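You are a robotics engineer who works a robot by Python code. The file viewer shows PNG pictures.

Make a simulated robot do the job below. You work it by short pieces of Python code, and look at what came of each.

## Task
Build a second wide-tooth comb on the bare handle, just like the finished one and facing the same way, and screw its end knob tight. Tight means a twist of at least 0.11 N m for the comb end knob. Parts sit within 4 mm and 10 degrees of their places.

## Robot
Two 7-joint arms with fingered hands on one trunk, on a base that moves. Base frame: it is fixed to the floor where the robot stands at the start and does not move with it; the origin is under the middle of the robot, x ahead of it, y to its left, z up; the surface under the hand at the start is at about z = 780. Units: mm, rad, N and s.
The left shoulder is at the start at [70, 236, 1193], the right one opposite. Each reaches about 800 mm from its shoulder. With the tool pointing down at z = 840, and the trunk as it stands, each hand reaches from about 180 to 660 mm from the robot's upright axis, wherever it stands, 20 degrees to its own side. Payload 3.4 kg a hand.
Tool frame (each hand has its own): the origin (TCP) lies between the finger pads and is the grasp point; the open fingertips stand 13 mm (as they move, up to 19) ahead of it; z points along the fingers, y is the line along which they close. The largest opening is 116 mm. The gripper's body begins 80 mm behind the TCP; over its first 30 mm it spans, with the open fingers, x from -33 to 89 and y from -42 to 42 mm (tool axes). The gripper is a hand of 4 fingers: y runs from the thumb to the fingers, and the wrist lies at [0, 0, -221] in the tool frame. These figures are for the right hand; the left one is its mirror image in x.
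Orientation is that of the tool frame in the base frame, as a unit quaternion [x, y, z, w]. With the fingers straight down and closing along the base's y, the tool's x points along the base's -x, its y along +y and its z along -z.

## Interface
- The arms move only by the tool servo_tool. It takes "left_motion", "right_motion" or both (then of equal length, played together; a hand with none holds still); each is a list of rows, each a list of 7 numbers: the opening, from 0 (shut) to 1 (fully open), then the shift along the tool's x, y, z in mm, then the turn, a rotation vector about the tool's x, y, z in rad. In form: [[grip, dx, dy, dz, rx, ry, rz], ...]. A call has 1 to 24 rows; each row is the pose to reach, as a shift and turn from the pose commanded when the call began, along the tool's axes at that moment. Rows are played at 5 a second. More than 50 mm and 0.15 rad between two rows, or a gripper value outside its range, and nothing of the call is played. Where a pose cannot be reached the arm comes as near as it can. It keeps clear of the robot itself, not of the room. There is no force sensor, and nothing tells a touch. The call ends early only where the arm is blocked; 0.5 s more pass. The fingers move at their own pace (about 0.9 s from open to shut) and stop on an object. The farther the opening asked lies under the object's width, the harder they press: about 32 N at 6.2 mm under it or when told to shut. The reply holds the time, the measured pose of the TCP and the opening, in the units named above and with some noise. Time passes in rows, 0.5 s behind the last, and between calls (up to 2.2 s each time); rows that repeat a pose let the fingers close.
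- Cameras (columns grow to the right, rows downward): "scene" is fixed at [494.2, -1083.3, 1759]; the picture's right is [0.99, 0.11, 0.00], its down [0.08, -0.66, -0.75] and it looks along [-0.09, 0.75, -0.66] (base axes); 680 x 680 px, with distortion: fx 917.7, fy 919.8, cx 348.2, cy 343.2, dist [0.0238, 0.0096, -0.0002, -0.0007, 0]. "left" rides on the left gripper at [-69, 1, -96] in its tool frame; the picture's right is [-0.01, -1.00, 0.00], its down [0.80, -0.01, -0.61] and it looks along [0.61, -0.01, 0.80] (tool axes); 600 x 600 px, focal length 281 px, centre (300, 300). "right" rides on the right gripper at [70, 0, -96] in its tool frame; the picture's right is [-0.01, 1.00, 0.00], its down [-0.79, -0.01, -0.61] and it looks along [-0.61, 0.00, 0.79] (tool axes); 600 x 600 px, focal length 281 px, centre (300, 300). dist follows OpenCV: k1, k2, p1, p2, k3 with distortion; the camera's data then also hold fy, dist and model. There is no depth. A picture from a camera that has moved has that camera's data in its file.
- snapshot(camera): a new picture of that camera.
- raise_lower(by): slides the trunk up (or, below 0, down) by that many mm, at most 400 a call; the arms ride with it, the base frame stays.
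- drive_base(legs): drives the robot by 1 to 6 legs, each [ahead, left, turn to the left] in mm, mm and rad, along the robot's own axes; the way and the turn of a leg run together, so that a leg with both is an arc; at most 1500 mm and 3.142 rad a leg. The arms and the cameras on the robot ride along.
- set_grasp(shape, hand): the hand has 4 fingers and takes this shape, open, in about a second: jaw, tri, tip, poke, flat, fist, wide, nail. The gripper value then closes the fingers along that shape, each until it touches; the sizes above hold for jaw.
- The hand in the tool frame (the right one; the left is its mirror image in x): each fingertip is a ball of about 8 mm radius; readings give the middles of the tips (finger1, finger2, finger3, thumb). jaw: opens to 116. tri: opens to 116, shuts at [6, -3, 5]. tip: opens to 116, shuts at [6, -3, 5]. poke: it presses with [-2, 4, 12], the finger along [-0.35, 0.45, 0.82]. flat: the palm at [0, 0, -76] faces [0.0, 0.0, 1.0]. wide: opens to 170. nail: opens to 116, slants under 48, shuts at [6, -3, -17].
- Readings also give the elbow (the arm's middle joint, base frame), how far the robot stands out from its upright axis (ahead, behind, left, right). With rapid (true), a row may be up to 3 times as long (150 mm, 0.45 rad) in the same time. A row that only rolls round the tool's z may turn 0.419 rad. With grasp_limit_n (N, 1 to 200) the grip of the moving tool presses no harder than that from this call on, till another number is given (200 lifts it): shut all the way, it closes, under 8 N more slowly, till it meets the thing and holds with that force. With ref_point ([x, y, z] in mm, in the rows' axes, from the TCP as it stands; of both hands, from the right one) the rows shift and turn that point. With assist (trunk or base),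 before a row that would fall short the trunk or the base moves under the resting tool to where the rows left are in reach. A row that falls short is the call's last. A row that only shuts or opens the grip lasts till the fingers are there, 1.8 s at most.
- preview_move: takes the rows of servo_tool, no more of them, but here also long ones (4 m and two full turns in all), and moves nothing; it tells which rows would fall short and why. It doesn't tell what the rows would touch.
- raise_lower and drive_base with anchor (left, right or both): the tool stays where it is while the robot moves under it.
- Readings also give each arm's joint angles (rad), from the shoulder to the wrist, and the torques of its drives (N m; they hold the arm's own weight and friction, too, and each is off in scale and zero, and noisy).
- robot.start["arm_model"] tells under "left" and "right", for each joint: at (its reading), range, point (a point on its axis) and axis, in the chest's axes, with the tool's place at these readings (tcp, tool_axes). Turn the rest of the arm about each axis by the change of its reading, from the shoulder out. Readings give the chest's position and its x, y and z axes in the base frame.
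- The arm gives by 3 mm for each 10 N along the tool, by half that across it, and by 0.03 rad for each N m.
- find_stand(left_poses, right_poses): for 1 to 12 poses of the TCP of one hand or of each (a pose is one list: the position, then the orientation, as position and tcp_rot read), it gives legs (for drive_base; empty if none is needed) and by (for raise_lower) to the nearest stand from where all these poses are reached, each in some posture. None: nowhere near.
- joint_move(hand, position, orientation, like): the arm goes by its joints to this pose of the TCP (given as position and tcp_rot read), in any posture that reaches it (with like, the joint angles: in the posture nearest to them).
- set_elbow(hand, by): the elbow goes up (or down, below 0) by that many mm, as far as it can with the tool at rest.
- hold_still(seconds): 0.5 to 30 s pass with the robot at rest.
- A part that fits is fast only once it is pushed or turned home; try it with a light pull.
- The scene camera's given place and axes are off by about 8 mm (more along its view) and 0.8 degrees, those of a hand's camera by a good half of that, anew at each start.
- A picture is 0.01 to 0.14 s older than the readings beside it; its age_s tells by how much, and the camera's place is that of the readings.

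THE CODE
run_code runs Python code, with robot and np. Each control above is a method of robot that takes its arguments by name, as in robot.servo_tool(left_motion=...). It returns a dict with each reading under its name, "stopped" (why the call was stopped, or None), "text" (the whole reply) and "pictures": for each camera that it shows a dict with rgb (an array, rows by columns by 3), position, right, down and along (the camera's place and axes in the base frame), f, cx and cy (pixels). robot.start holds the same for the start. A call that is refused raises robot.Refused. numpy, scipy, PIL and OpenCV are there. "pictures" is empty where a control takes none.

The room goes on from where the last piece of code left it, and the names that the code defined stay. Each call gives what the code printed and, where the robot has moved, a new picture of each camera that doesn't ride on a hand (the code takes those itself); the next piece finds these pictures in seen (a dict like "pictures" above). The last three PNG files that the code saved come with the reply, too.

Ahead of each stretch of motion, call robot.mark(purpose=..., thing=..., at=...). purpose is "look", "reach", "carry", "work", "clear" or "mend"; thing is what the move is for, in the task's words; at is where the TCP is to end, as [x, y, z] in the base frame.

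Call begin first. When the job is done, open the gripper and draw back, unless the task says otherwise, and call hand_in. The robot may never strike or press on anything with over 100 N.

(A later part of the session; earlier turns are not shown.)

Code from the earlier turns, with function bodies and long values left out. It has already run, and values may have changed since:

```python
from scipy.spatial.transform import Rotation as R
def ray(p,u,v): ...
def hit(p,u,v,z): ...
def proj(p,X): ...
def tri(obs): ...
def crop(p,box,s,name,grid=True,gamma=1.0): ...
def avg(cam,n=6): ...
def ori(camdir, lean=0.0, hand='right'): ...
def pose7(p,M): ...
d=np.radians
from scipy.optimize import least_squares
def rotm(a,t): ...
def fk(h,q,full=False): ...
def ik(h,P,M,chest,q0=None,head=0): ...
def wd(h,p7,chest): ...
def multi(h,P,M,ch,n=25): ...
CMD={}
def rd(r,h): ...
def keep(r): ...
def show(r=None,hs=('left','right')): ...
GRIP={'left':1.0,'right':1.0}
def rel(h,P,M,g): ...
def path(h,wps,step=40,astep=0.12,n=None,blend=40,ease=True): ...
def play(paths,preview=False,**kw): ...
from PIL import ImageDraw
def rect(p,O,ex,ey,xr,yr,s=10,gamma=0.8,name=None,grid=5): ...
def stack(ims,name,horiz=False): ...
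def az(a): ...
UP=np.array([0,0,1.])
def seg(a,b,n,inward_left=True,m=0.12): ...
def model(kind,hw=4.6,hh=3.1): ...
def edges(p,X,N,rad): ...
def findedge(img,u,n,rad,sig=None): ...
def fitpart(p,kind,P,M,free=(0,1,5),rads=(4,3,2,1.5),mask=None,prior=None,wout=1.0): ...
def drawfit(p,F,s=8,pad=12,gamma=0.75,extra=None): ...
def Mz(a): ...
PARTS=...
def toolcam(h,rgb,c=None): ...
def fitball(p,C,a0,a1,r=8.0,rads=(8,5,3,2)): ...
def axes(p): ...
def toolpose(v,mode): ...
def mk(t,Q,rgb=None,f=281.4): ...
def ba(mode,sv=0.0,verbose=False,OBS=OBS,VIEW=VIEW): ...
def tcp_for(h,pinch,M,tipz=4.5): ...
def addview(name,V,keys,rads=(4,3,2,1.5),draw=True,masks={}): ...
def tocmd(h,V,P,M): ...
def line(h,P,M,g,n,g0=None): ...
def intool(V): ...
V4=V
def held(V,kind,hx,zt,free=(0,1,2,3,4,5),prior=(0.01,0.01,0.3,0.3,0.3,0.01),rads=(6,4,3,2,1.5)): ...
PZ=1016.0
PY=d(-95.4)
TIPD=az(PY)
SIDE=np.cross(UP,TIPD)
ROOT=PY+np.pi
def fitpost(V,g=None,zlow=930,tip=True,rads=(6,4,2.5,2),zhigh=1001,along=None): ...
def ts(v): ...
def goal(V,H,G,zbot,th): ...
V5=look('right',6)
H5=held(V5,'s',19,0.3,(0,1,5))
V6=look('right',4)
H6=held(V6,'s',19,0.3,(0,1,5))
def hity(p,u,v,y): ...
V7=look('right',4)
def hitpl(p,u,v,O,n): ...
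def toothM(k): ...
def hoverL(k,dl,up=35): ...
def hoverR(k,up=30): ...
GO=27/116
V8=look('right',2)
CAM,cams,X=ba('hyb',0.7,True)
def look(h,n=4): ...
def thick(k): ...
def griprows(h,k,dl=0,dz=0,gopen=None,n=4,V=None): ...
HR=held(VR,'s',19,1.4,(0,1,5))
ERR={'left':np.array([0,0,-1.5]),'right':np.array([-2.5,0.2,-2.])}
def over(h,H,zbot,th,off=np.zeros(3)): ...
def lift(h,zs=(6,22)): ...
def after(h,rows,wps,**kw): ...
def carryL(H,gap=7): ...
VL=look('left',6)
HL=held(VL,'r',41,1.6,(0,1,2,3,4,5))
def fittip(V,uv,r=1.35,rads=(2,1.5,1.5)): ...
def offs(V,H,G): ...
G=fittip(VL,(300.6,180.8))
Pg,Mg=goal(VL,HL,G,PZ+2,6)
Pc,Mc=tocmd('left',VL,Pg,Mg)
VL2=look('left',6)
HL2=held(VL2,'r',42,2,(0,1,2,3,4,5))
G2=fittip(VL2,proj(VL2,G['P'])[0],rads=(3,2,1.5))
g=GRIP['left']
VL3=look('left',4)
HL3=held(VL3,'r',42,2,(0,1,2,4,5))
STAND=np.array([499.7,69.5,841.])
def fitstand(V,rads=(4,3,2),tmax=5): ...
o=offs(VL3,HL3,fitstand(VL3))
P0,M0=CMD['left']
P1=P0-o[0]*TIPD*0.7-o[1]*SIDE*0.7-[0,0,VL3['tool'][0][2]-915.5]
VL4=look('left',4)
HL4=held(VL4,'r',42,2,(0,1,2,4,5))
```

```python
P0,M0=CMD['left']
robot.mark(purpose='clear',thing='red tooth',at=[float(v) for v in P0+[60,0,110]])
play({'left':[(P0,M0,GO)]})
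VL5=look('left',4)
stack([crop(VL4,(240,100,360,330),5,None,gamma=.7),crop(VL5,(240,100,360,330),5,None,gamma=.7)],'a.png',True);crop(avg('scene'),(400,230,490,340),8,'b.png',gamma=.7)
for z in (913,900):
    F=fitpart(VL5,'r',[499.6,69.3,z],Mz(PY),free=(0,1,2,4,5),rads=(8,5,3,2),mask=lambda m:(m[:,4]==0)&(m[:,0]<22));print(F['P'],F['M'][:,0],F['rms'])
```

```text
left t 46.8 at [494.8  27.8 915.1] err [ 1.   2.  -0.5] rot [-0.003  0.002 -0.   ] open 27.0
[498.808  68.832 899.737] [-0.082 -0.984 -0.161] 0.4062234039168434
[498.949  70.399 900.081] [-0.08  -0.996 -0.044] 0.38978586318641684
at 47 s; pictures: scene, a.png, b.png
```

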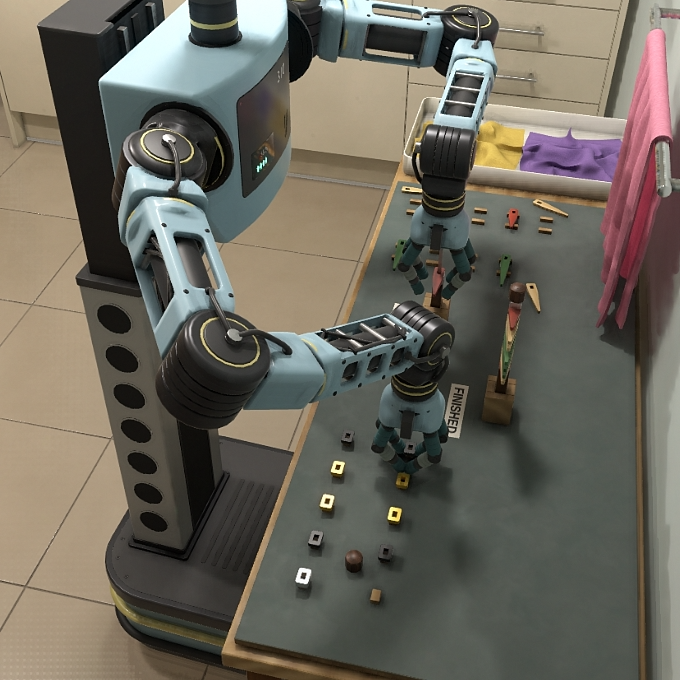

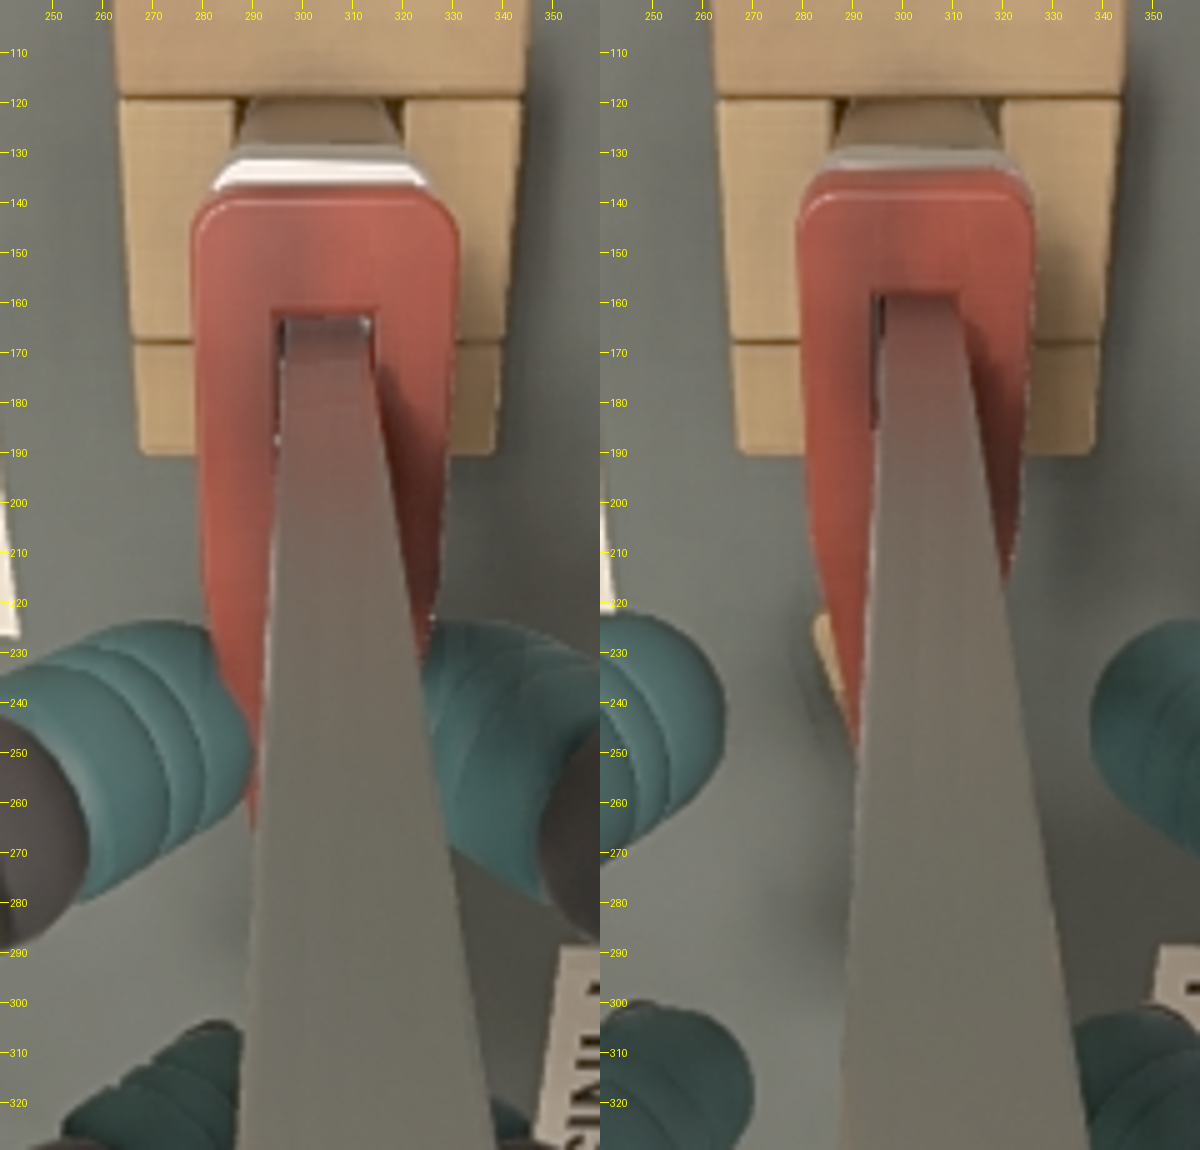

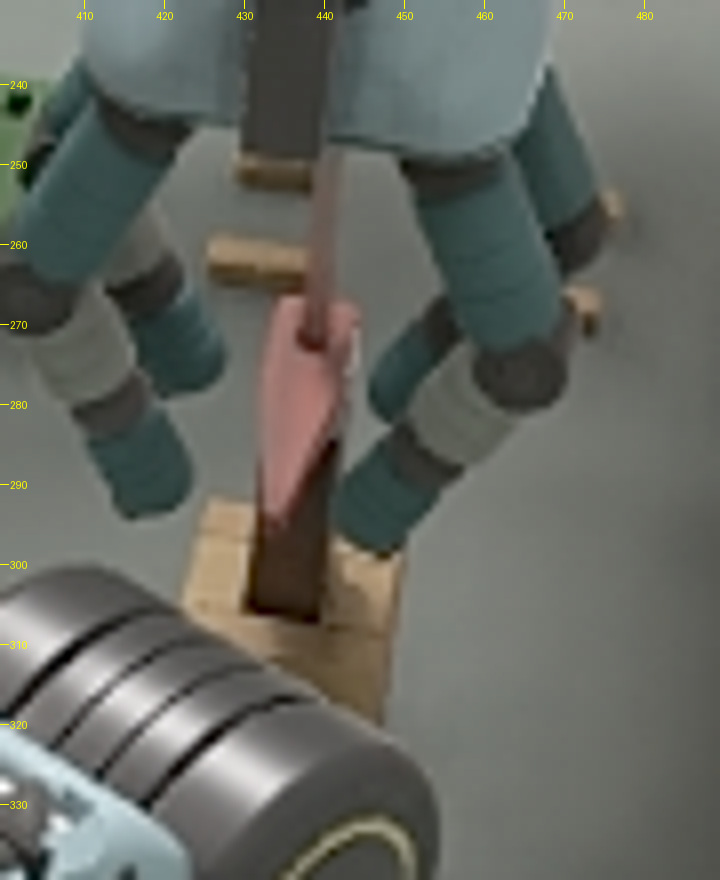

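```python
ERR['left']=np.array([0.8,2.2,-0.6]);ERR['right']=np.array([-2.0,0.2,-1.5])
def hold(h,n): return [(CMD[h][0],CMD[h][1],GRIP[h])]*n
def carryR(H,th,gap=5):
    Pt,Mt=over('right',H,PZ+gap,th);P0,M0=CMD['right'];g=GRIP['right']
    dirn=(P0-Pt)*[1,1,0];L=np.linalg.norm(dirn);dirn/=L
    return after('right',lift('right'),[(P0+[0,0,70]-dirn*15,M0,g),(Pt+dirn*130+[0,0,12],Mt,g),(Pt+dirn*12+[0,0,10],Mt,g),(Pt,Mt,g)],blend=35),Pt
def leaveL(k,dl,side=1,up=30):
    P0,M0=CMD['left'];Ph,Mh=hoverL(k,dl,up)
    return path('left',[(P0+TIPD*3+[0,0,22],M0,GO),(P0+TIPD*7+SIDE*90*side+[0,0,45],M0,GO),(Ph+[0,0,45],Mh,GO),(Ph,Mh,GO)],blend=25,step=34),Ph
pl,Ph=leaveL('wH',20)
pr,Pt=carryR(HR,5.5);pr=hold('right',1)+pr
robot.mark(purpose='carry',thing='black spacer',at=[float(Pt[0]),float(Pt[1]),947.])
for a,b in zip(pl+[pl[-1]]*9,pr):print(a[0].round(0),b[0].round(0))
play({'left':pl,'right':pr},preview=True)
play({'left':pl,'right':pr})
def measR(zt=1.4,show_=True):
    V=look('right',6);H=held(V,'s',18.5,zt,(0,1,5),rads=(5,3,2,1.5));S_=fitstand(V,rads=(6,4,2));G=fitpost(V,g=np.r_[S_['P'][:2],PZ],zlow=950,zhigh=990,tip=False,rads=(3,2))
    print('held',H['P'].round(2),'yaw',H['M'][1,0].round(3),'rms %.2f'%H['rms'],'| off stand',offs(V,H,S_),'off shaft',offs(V,H,G))
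    if show_:
        im=crop(V,(255,120,345,295),7,None,gamma=.65);dr=ImageDraw.Draw(im)
        for U in (H['u'],S_['u'],G['u'],proj(V,[np.r_[S_['P'][:2],PZ]+1.4*az(a) for a in np.linspace(0,6.28,12)])):
            for q in U:
                x,y=(q-[255,120]+0.5)*7;dr.ellipse([x-1,y-1,x+1,y+1],fill=(0,255,255))
        im.save('a.png')
    return V,H,S_,G
V,H,S_,G=measR()
```

```text
[494.  24. 931.] [ 480. -228.  808.]
[521.  19. 945.] [ 480. -228.  814.]
[552.  15. 953.] [ 480. -228.  830.]
[580.  16. 956.] [ 481. -222.  849.]
[598.  36. 945.] [ 482. -208.  881.]
[613.  61. 930.] [ 483. -185.  913.]
[627.  87. 916.] [ 485. -161.  942.]
[642. 112. 901.] [ 487. -137.  971.]
[657. 137. 886.] [ 488. -113. 1000.]
[665. 152. 863.] [ 490.  -89. 1027.]
[666. 153. 841.] [ 492.  -58. 1040.]
[666. 153. 832.] [ 495.  -21. 1040.]
[666. 153. 832.] [ 497.   22. 1039.]
[666. 153. 832.] [ 499.   43. 1035.]
[666. 153. 832.] [ 499.   51. 1029.]
every row is in reach
left fingertips at the last pose, as now bent (base frame): [[643.0, 169.0, 827.0], [649.0, 131.0, 827.0], [691.0, 139.0, 827.0], [685.0, 176.0, 828.0]]
right fingertips at the last pose, as now bent (base frame): [[512.0, 69.0, 1024.0], [501.0, 31.0, 1027.0], [490.0, 32.0, 1027.0], [486.0, 70.0, 1024.0]]
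left t 51.1 at [665.5 154.7 834.7] err [-0.4  1.9  3. ] rot [ 0.003  0.    -0.006] open 27.6
right t 51.1 at [ 497.5   50.3 1027.6] err [-1.8 -0.3 -1.8] rot [0.001 0.001 0.004] open 11.1
held [18.32 -0.15  1.4 ] yaw -0.007 rms 0.53 | off stand [  0.04  -0.77 185.46] off shaft [ 0.04 -0.61 10.46]
at 51 s; pictures: scene, a.png
```

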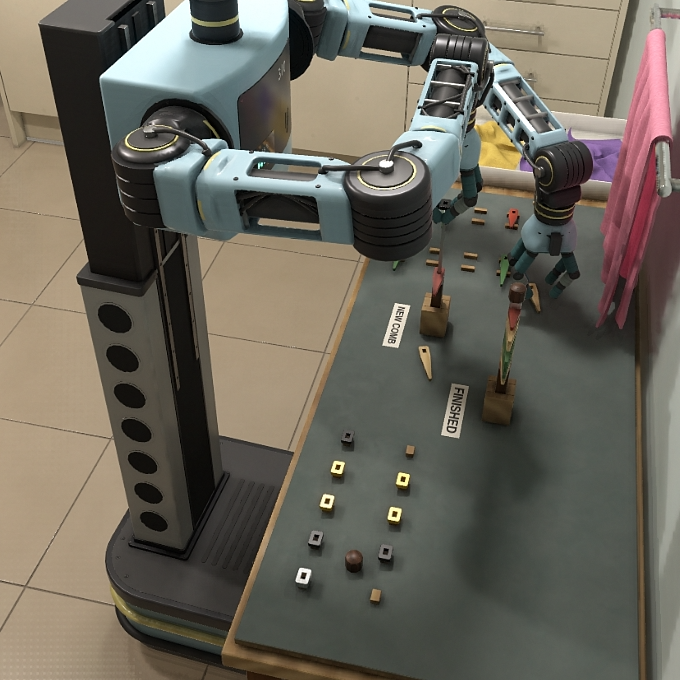

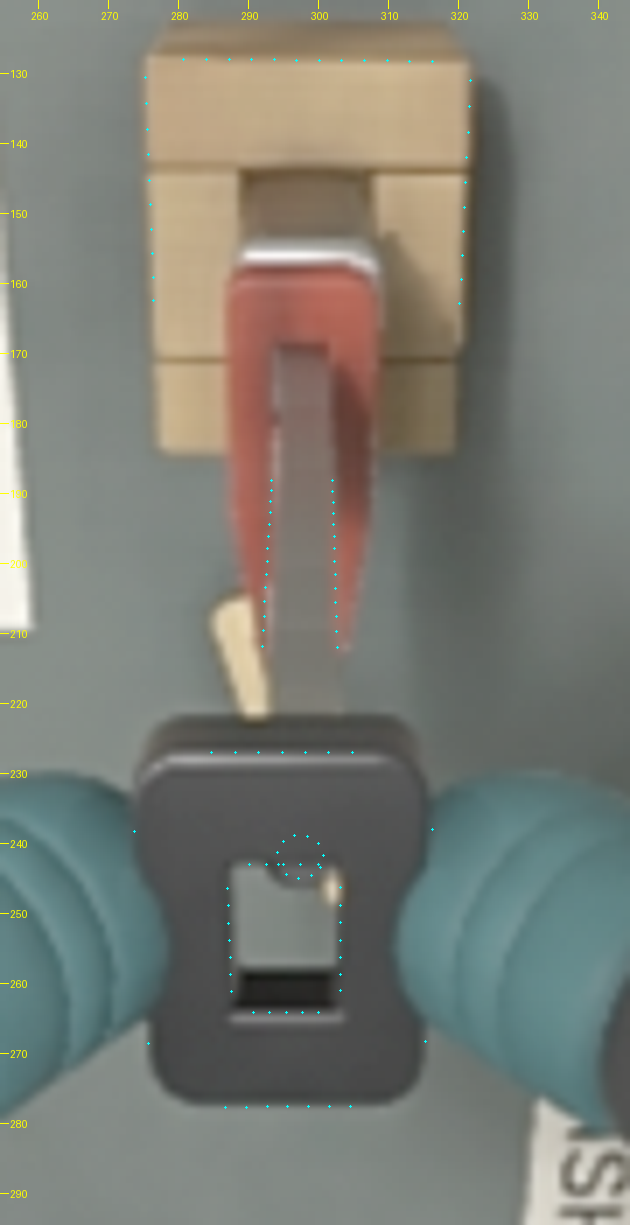

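```python
def thread(h,V,H,o,depth=20,yaw=True):
    """o: slot minus spine (along, side); lowers the part by depth"""
    P0,M0=CMD[h];g=GRIP[h];Pv,Mv=V['tool'];Mp=Mv@H['M'];a=(PY-np.arctan2(Mp[1,0],Mp[0,0])) if yaw else 0
    a=a if abs(a)>0.012 else 0
    Rz=rotm([0,0,1],a);hw=Mv@H['P'];P1=P0-o[0]*TIPD-o[1]*SIDE+hw-Rz@hw;M1=Rz@M0
    zs=[1.5,4.5,9,14,20] if depth==20 else depth
    return [(P1-[0,0,z],M1,g) for z in zs]
play({'right':thread('right',V,H,(0,-0.8))})
V=look('right');H2=held(V,'s',18.3,1.4,(0,1,5));S_=fitstand(V);print(H2['P'],H2['rms'],offs(V,H2,S_))
crop(V,(255,130,345,300),6,'a.png',gamma=.65);
```

```text
right t 52.4 at [ 497.3   51.7 1008.5] err [-2.6  1.1 -0.9] rot [-0.003  0.     0.009] open 11.1
[18.384 -0.067  1.4  ] 0.5785038924990604 [ -1.25   0.25 165.98]
at 52 s; pictures: scene, a.png
```

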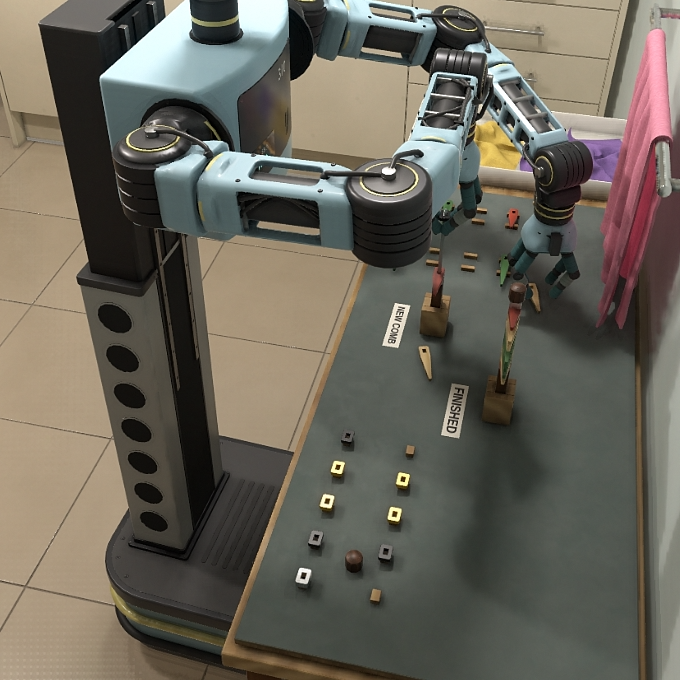

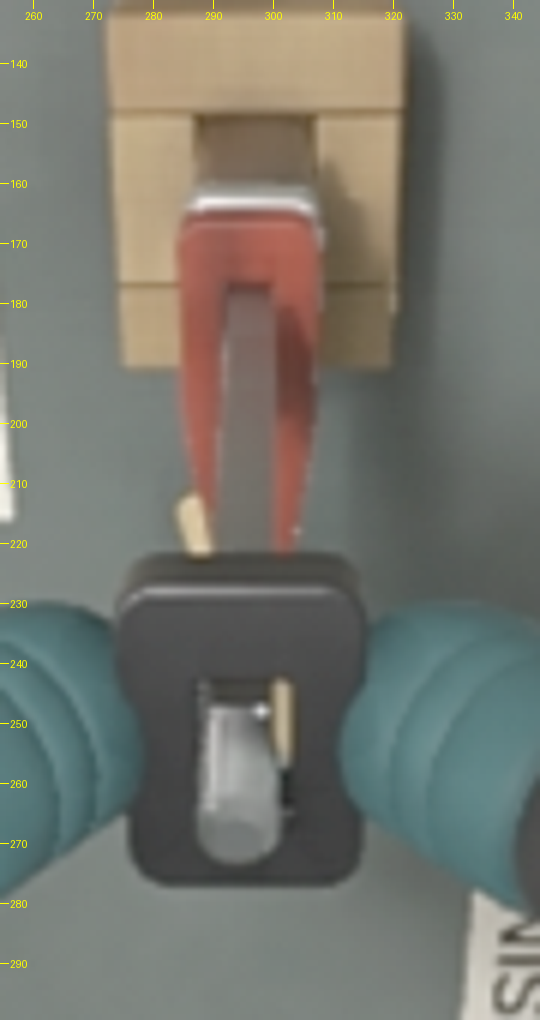

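```python
def lower(h,V,o,ztcp,drift=(0,0),n=None):
    P0,M0=CMD[h];dz=V['tool'][0][2]-ztcp
    P1=P0-(o[0]+drift[0])*TIPD-(o[1]+drift[1])*SIDE-[0,0,dz]
    return line(h,P1,M0,GRIP[h],n or max(2,int(np.ceil(dz/13))+1))
rows=lower('right',V,offs(V,H2,S_),946.5,(0.6,1.1));rows+=[rows[-1],(rows[-1][0],rows[-1][1],GO)]
play({'right':rows})
V=look('right');print(offs(V,H2,fitstand(V)));im1=crop(V,(240,150,350,330),5,None,gamma=.65)
P0,M0=CMD['right'];aI=d(-78);MI=ori(aI,0,'right');Ph=PARTS['wI'][1]+az(aI)*41+[0,0,34.5]
robot.mark(purpose='reach',thing='wooden tooth',at=[float(Ph[0]),float(Ph[1]),803.])
pr=path('right',[(P0+TIPD*50+[0,0,10],M0,GO),([Ph[0],Ph[1],950],ori(ROOT+0.7),GO),([Ph[0],Ph[1],895],ori(aI-0.35),GO),(Ph,MI,GO)],blend=25,astep=0.14)
print(len(pr));play({'right':pr[:24]},preview=True)
play({'right':pr});show(hs=['right'])
VR=look('right');VL=look('left')
stack([im1,crop(VR,(150,50,450,500),2,None,gamma=.7),crop(VL,(150,50,450,500),2,None,gamma=.7)],'a.png',True);
```

```text
right t 55.0 at [496.6  49.8 947.3] err [-1.9 -0.3 -0.2] rot [-0.003 -0.006  0.009] open 27.6
[ -0.54  -0.22 104.91]
28
every row is in reach
right fingertips at the last pose, as now bent (base frame): [[473.0, -53.0, 873.0], [480.0, -16.0, 873.0], [520.0, -24.0, 873.0], [515.0, -62.0, 872.0]]
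right t 61.7 at [495.9 -37.7 829. ] err [-1.1  0.8 -2.7] rot [-0.004 -0.002  0.006] open 27.6
t 61.7 stopped None
  right [495.9, -37.7, 829.0] [0.779, -0.627, 0.002, 0.001] open 27.6 tips [[19.8, 21.6, 4.0], [-19.3, 21.2, 3.9], [-18.9, -21.1, 4.8], [18.5, -21.8, 4.6]]
     q [1.443, 0.396, -1.887, 1.866, 1.339, -1.264, -1.977] tq [10.01, 0.82, 4.7, 1.38, -0.04, 0.2, -0.04] elbow [407.6, -312.7, 1152.8]
at 62 s; pictures: scene, a.png
```

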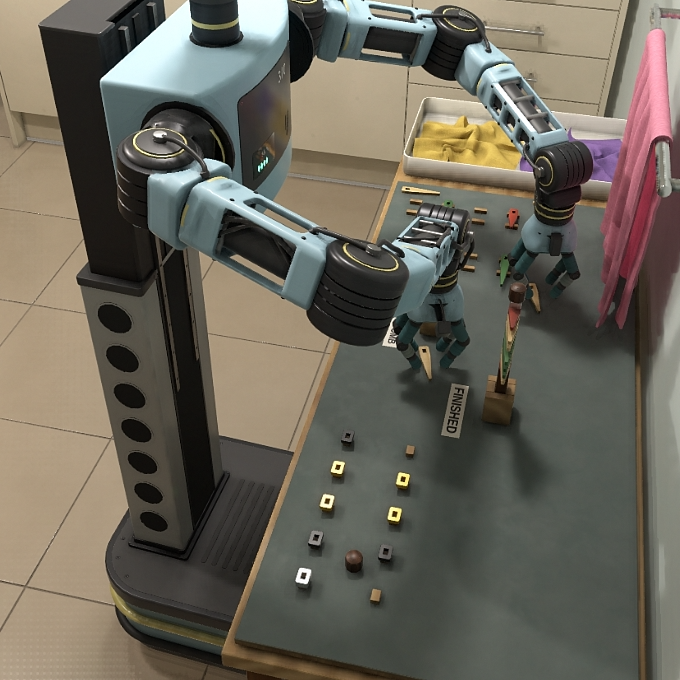

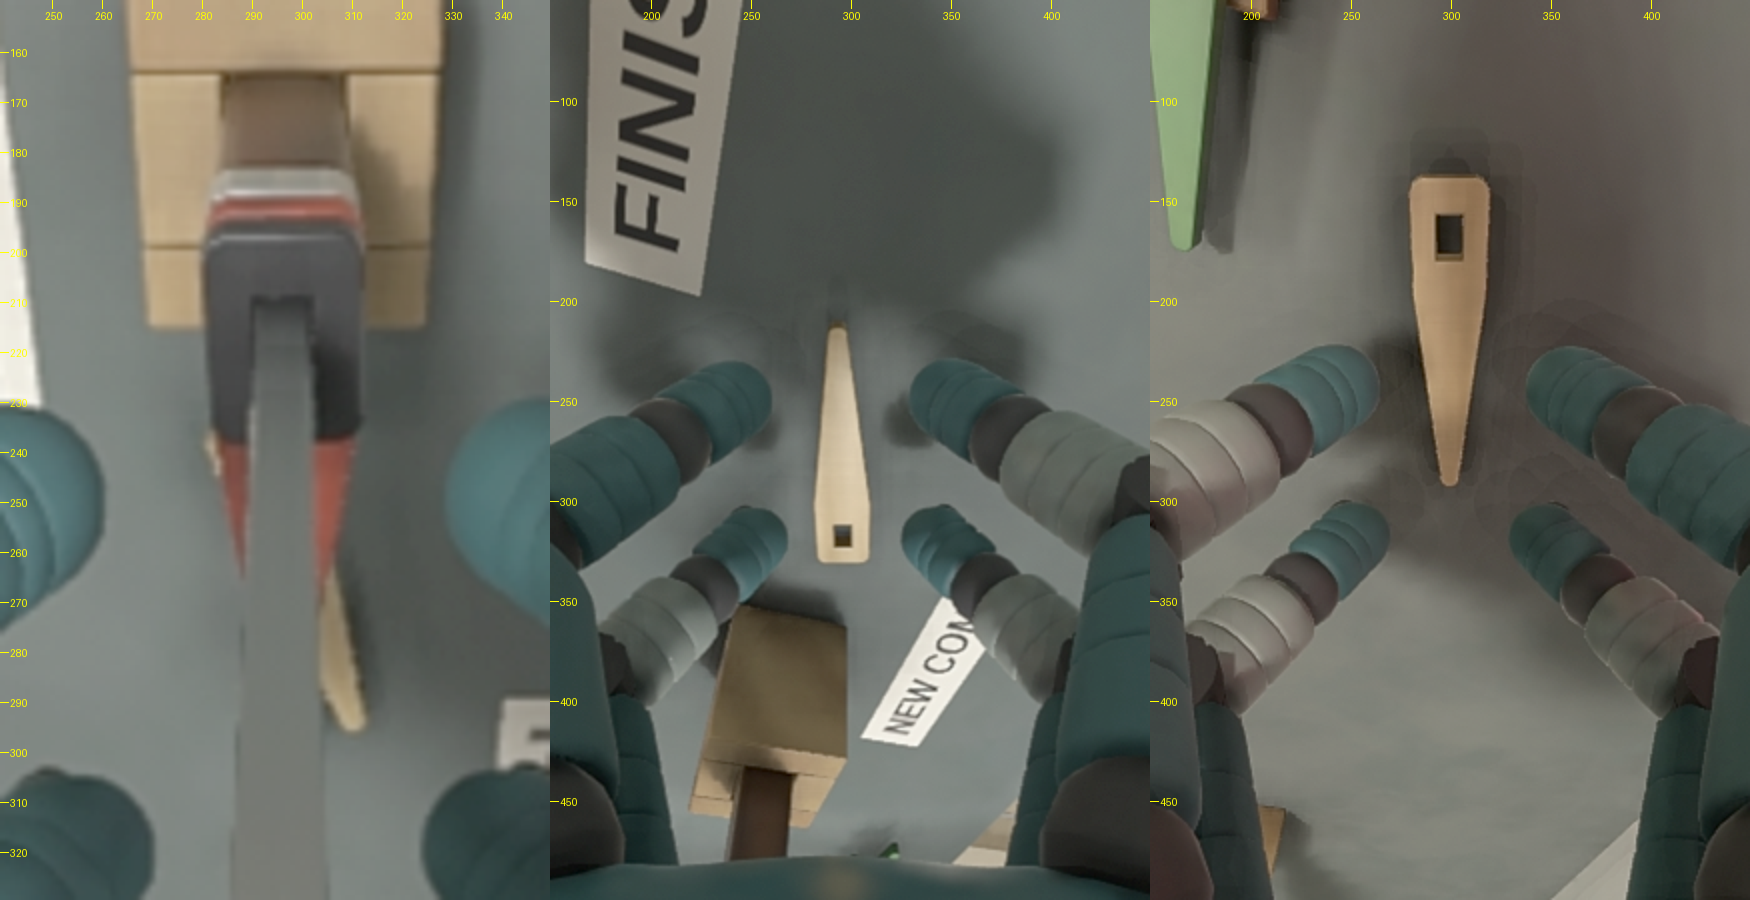

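```python
F=fitpart(VR,'w',PARTS['wI'][1],Mz(aI),free=(0,1,2,5),rads=(5,4,3,2,1.5));print(F['P'],F['yaw'],F['rms'])
FL=fitpart(VL,'w',PARTS['wH'][1],Mz(d(-80)),free=(0,1,2,5),rads=(5,4,3,2,1.5));print(FL['P'],FL['yaw'],FL['rms'])
F=fitpart(VR,'w',PARTS['wI'][1],Mz(aI),rads=(5,4,3,2,1.5));print(F['P'],F['yaw'],F['rms'])
a=d(F['yaw']);M=ori(a,0,'right');Pt=F['P']+az(a)*39;Pt[2]=802.3
Pc,Mc=tocmd('right',VR,Pt,M)
play({'right':line('right',Pc,Mc,GO,4)+[(Pc,Mc,GO),(Pc,Mc,0.0)]},grasp_limit_n=10);show(hs=['right'])
Va=look('right')
def heldT(V,hx=-39,zt=5.,free=(0,1,2,4,5),rads=(6,4,3,2,1.5)):
    M=np.stack([[1,0,0],np.cross([0,0,-1],[1,0,0]),[0,0,-1]],1).astype(float);fx=-hx-19
    msk=lambda m:~((m[:,4]==0)&(((m[:,0]-fx>-16)&(m[:,0]-fx<7))|((m[:,0]-fx-38>-12)&(m[:,0]-fx-38<7))))
    return fitpart(intool(V),'w',[hx,0,zt],M,free=free,prior=[(0.01,0.01,0.3,0.3,0.3,0.01)[i] for i in free],rads=rads,mask=msk)
Ha=heldT(Va);print(Ha['P'],Ha['M'][:,0],Ha['rms'])
play({'right':lift('right',(3,8))});show(hs=['right'])
Vb=look('right');Hb=heldT(Vb);print(Hb['P'],Hb['M'][:,0],Hb['rms'])
stack([drawfit(intool(Va),Ha,6,pad=40),drawfit(intool(Vb),Hb,6,pad=40)],'a.png',True);
```

```text
[488.569   2.919 795.79 ] -77.75551718488974 0.39252989192135973
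[658.339 191.827 797.905] -79.8001088027313 0.36680572721624577
[488.737   1.956 797.185] -77.75171641943157 0.462827341794869
right t 63.6 at [497.8 -36.6 806.3] err [-0.2  0.   1.4] rot [ 0.004 -0.004  0.004] open 14.3
t 63.6 stopped None
  right [497.8, -36.6, 806.3] [0.778, -0.628, -0.002, -0.005] open 14.3 tips [[19.5, 14.5, 4.6], [-19.1, 22.3, 4.6], [-19.2, -18.6, 6.0], [18.7, -12.8, 4.6]]
     q [1.395, 0.382, -1.908, 1.813, 1.299, -1.216, -1.995] tq [6.18, -0.11, 1.04, 2.26, 0.47, 0.16, -0.05] elbow [408.6, -311.4, 1139.1]
[-41.539   1.579  10.667] [ 1.     0.    -0.011] 0.45823075600791857
right t 64.6 at [497.7 -37.2 811.1] err [-0.3 -0.6 -1.8] rot [-0.    -0.006  0.007] open 2.2
t 64.6 stopped None
  right [497.7, -37.2, 811.1] [0.779, -0.627, 0.0, -0.004] open 2.2 tips [[18.6, 7.3, 3.9], [-18.9, 17.1, 2.6], [-18.9, -3.0, 3.6], [19.2, -5.5, 3.7]]
     q [1.403, 0.386, -1.902, 1.829, 1.3, -1.229, -1.986] tq [10.87, 0.24, 4.56, 1.03, 0.0, 0.05, -0.05] elbow [409.7, -310.2, 1138.4]
[-40.308   0.439   9.536] [0.977 0.046 0.208] 0.7789195363801132
at 65 s; pictures: scene, a.png
```

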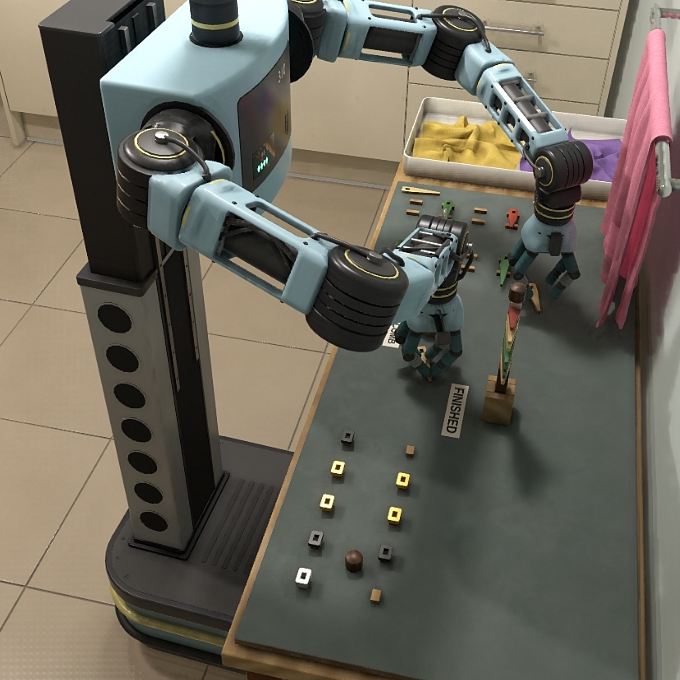

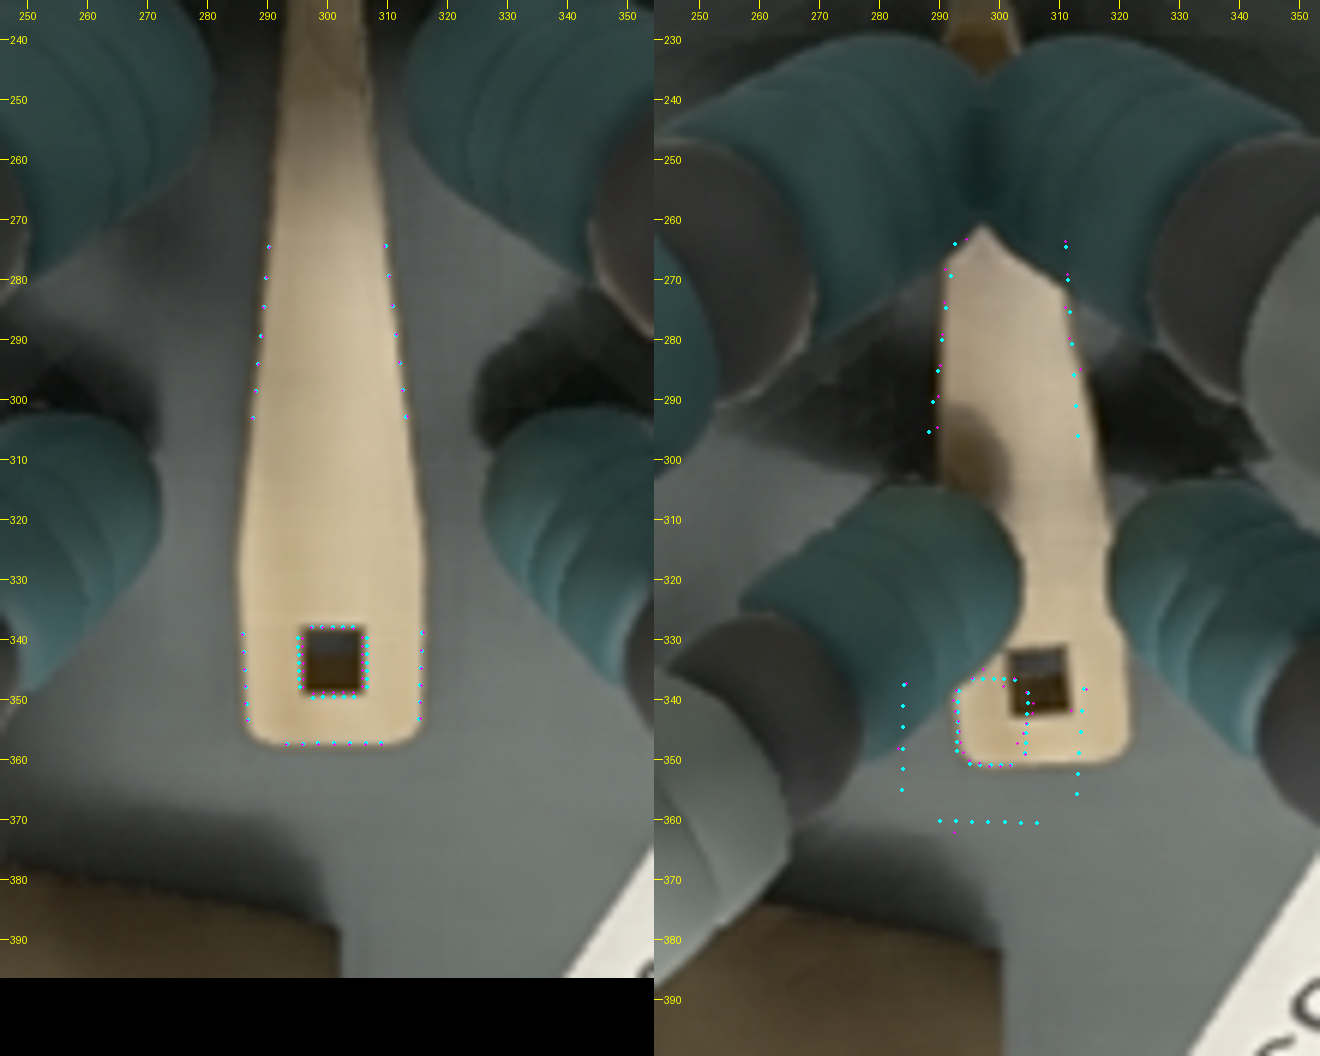

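```python
P0,M0=CMD['right']
robot.mark(purpose='mend',thing='wooden tooth',at=[float(P0[0]),float(P0[1]),float(P0[2]+12)])
play({'right':[(P0,M0,0.2),(P0+[0,0,12],M0,0.35)]})
keep(robot.set_grasp(shape='nail',hand='right'));GRIP['right']=1.0
play({'right':[(CMD['right'][0],M0,26/116)]});show(hs=['right'])
VR=look('right')
F=fitpart(VR,'w',PARTS['wI'][1]+[-2,0,0],Mz(aI+0.05),rads=(9,6,4,3,2,1.5));print(F['P'],F['yaw'],F['rms'])
stack([crop(VR,(150,130,450,450),3,None,gamma=.7),drawfit(VR,F,6)],'a.png',True);crop(avg('scene'),(380,280,490,400),8,'b.png',gamma=.7);
```

```text
right t 66.0 at [497.8 -37.3 821.9] err [-0.2 -0.7 -3. ] rot [-0.001 -0.007  0.005] open 39.1
right t 69.0 at [497.8 -37.3 821.8] err [-0.2 -0.7 -3.1] rot [-0.    -0.006  0.004] open 24.8
t 69.0 stopped None
  right [497.8, -37.3, 821.8] [0.778, -0.628, 0.0, -0.004] open 24.8 tips [[18.7, 21.1, -17.6], [-19.0, 20.4, -17.5], [-18.4, -21.2, -17.4], [18.7, -20.7, -17.1]]
     q [1.422, 0.396, -1.887, 1.852, 1.319, -1.25, -1.986] tq [10.54, 0.21, 4.8, 1.24, -0.01, 0.07, -0.03] elbow [408.9, -311.8, 1145.7]
[484.47    0.519 797.185] -73.7943950083539 0.5298564551735424
at 69 s; pictures: scene, a.png, b.png
```

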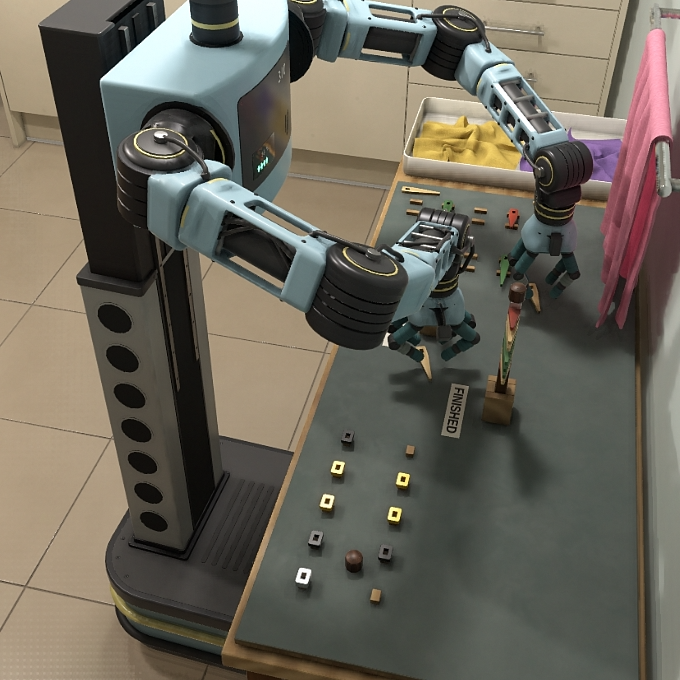

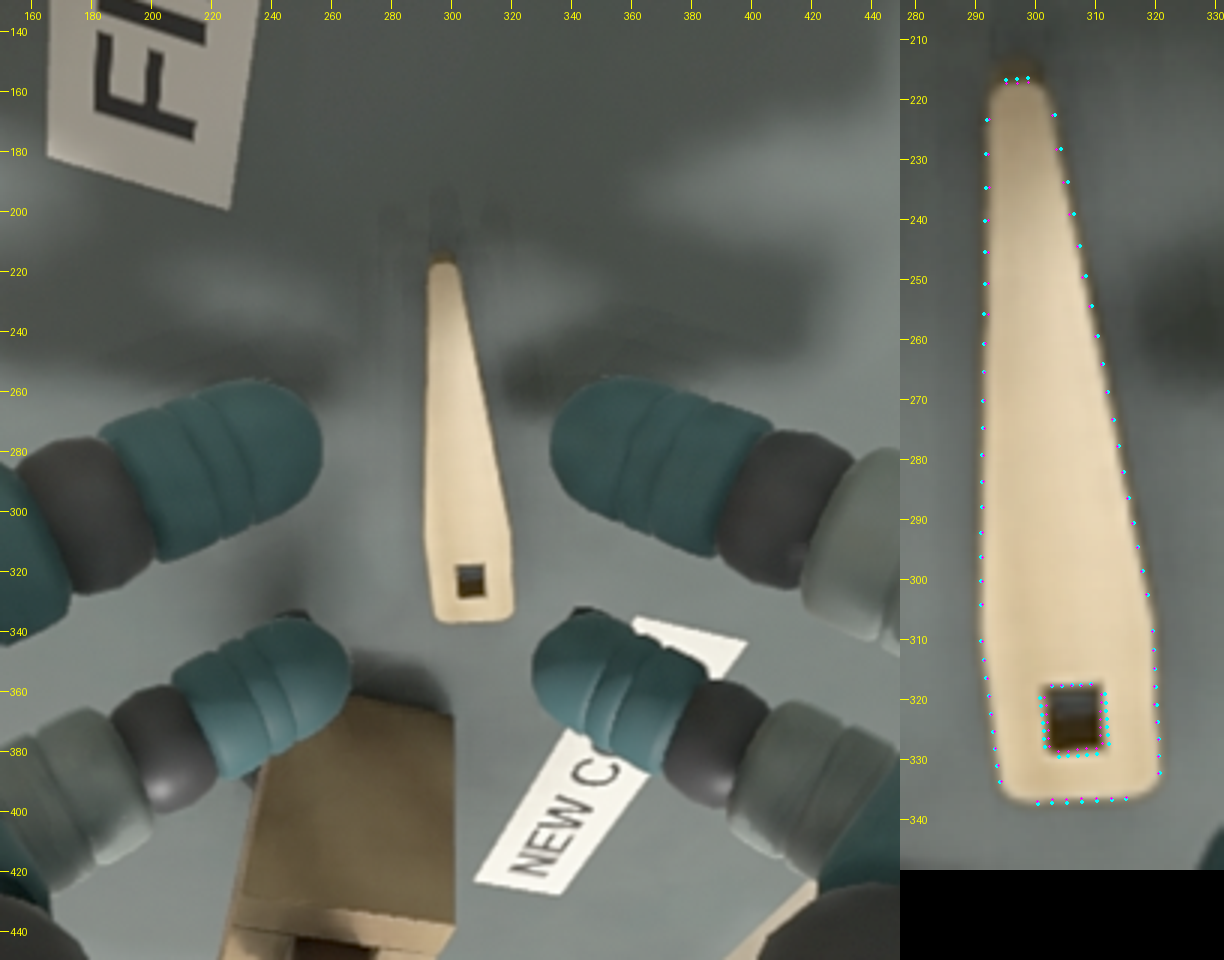

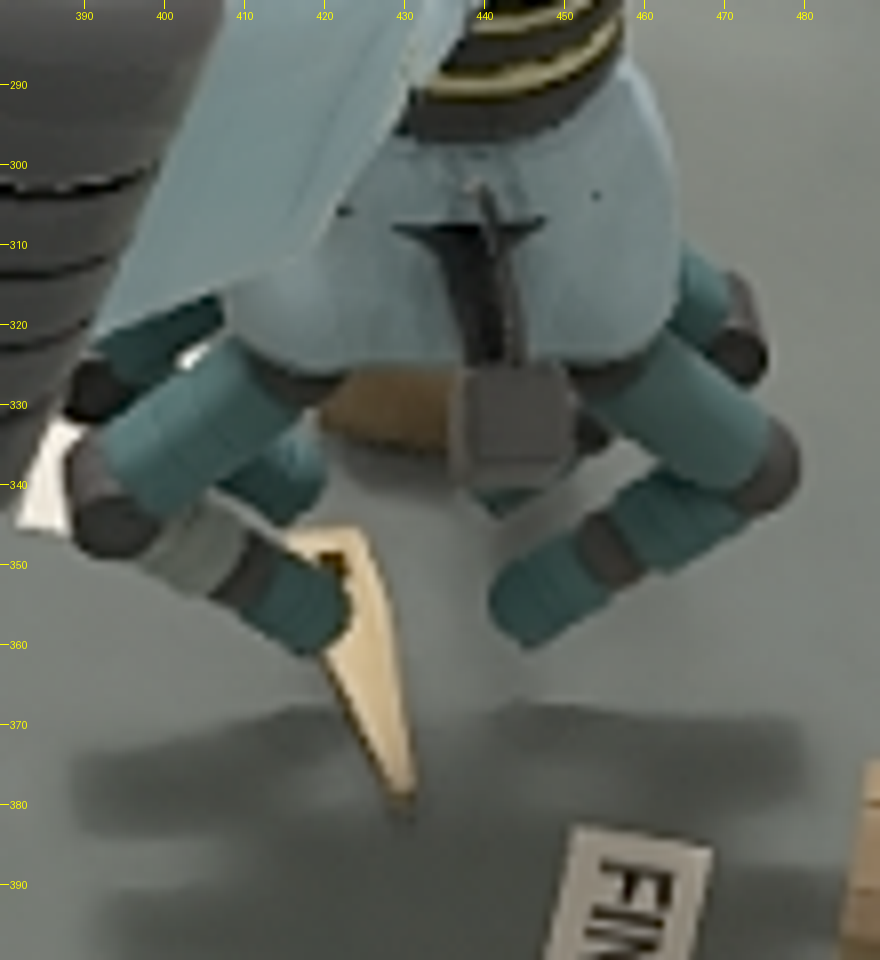

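```python
VR=look('right',10);T_=intool(VR)
ims=[crop(VR,(225,320,275,370),14,None,gamma=.6),crop(VR,(320,320,370,370),14,None,gamma=.6)]
ims2=[crop(Va,(235,290,285,340),14,None,gamma=.6),crop(V8,(235,290,285,340),14,None,gamma=.6)]
stack([stack(ims,None,True),stack(ims2,None,True)],'a.png')
ex=np.array([1.,0,0])
for x in (-13,-15):
    print(x,[hitpl(T_,*uv,ex*x,ex).round(1) for uv in [(243,334),(251,334),(341,333),(348,333)]], 'tip mode',hitpl(intool(V8),251,303,ex*x,ex).round(1))
```

```text
-13 [array([-13. , -22.8, -10.6]), array([-13. , -19.4, -10.7]), array([-13. ,  18.7, -10.6]), array([-13. ,  21.6, -10.6])] tip mode [-13.  -22.4  10.8]
-15 [array([-15. , -23.4,  -8.5]), array([-15. , -20. ,  -8.6]), array([-15. ,  19.1,  -8.5]), array([-15. ,  22.1,  -8.5])] tip mode [-15.  -23.   13.3]
at 69 s; pictures: a.png
```

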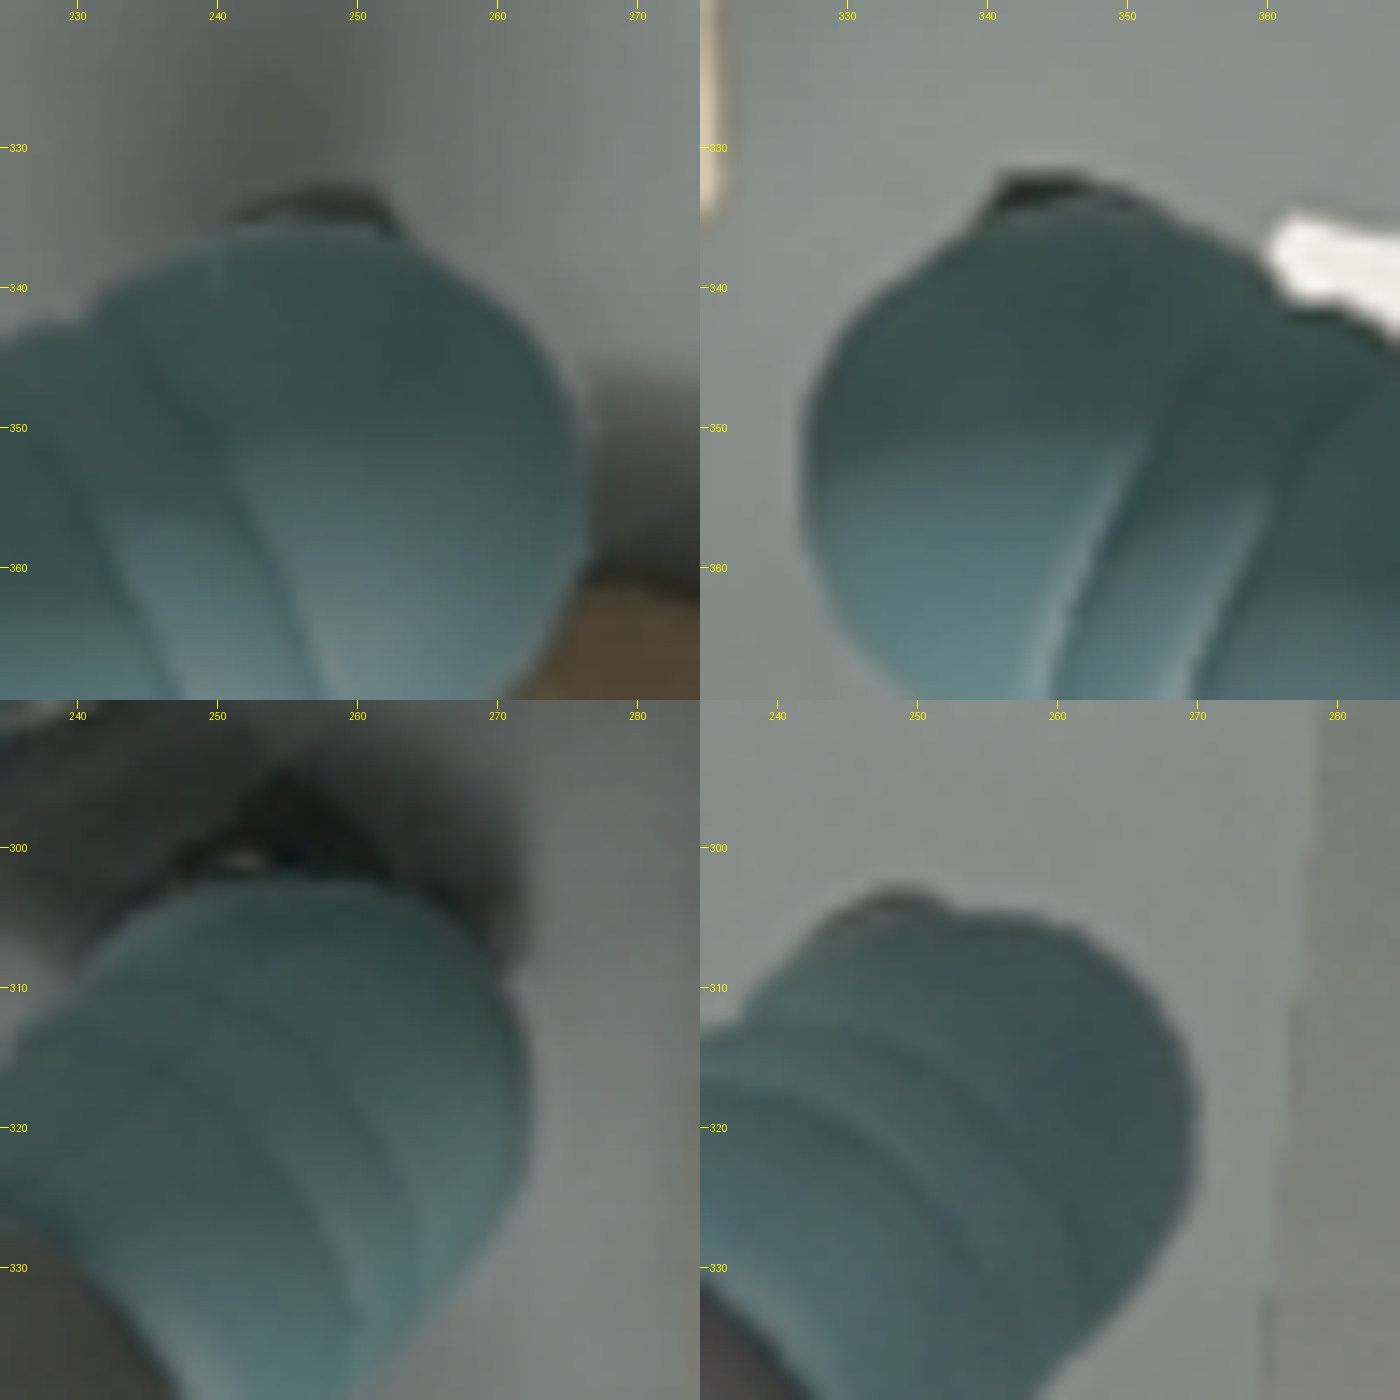

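```python
F=fitpart(VR,'w',F['P'],F['M'],rads=(3,2,1.5));a=d(F['yaw']);M=ori(a,0,'right');Pt=F['P']+az(a)*41.5;Pt[2]=783.6
robot.mark(purpose='reach',thing='wooden tooth',at=[float(v) for v in Pt])
Pc,Mc=tocmd('right',VR,Pt,M);Pc[2]=783.6+1.8
g=26/116
play({'right':line('right',Pc+[0,0,3],Mc,g,4)+[(Pc,Mc,g),(Pc,Mc,g),(Pc,Mc,0.0)]},grasp_limit_n=5);show(hs=['right'])
Va=look('right')
Ha=heldT(Va,-41.5,-13);print(Ha['P'],Ha['M'][:,0],Ha['rms'])
crop(Va,(220,220,380,400),7,'a.png',gamma=.7);
```

```text
right t 71.2 at [496.5 -39.9 784.5] err [-0.  -1.  -0.9] rot [-0.006 -0.001  0.007] open 6.6
t 71.2 stopped None
  right [496.5, -39.9, 784.5] [0.8, -0.6, 0.0, 0.003] open 6.6 tips [[19.3, 11.3, -16.9], [-19.0, 13.2, -16.6], [-18.3, -13.1, -16.9], [17.9, -11.3, -16.8]]
     q [1.356, 0.365, -1.936, 1.775, 1.264, -1.194, -2.068] tq [10.45, 0.42, 4.39, 1.63, 0.06, 0.09, -0.09] elbow [405.8, -304.7, 1126.7]
[-42.822  -0.258 -13.019] [ 1.    -0.006 -0.003] 0.5946186055046315
at 71 s; pictures: scene, a.png
```

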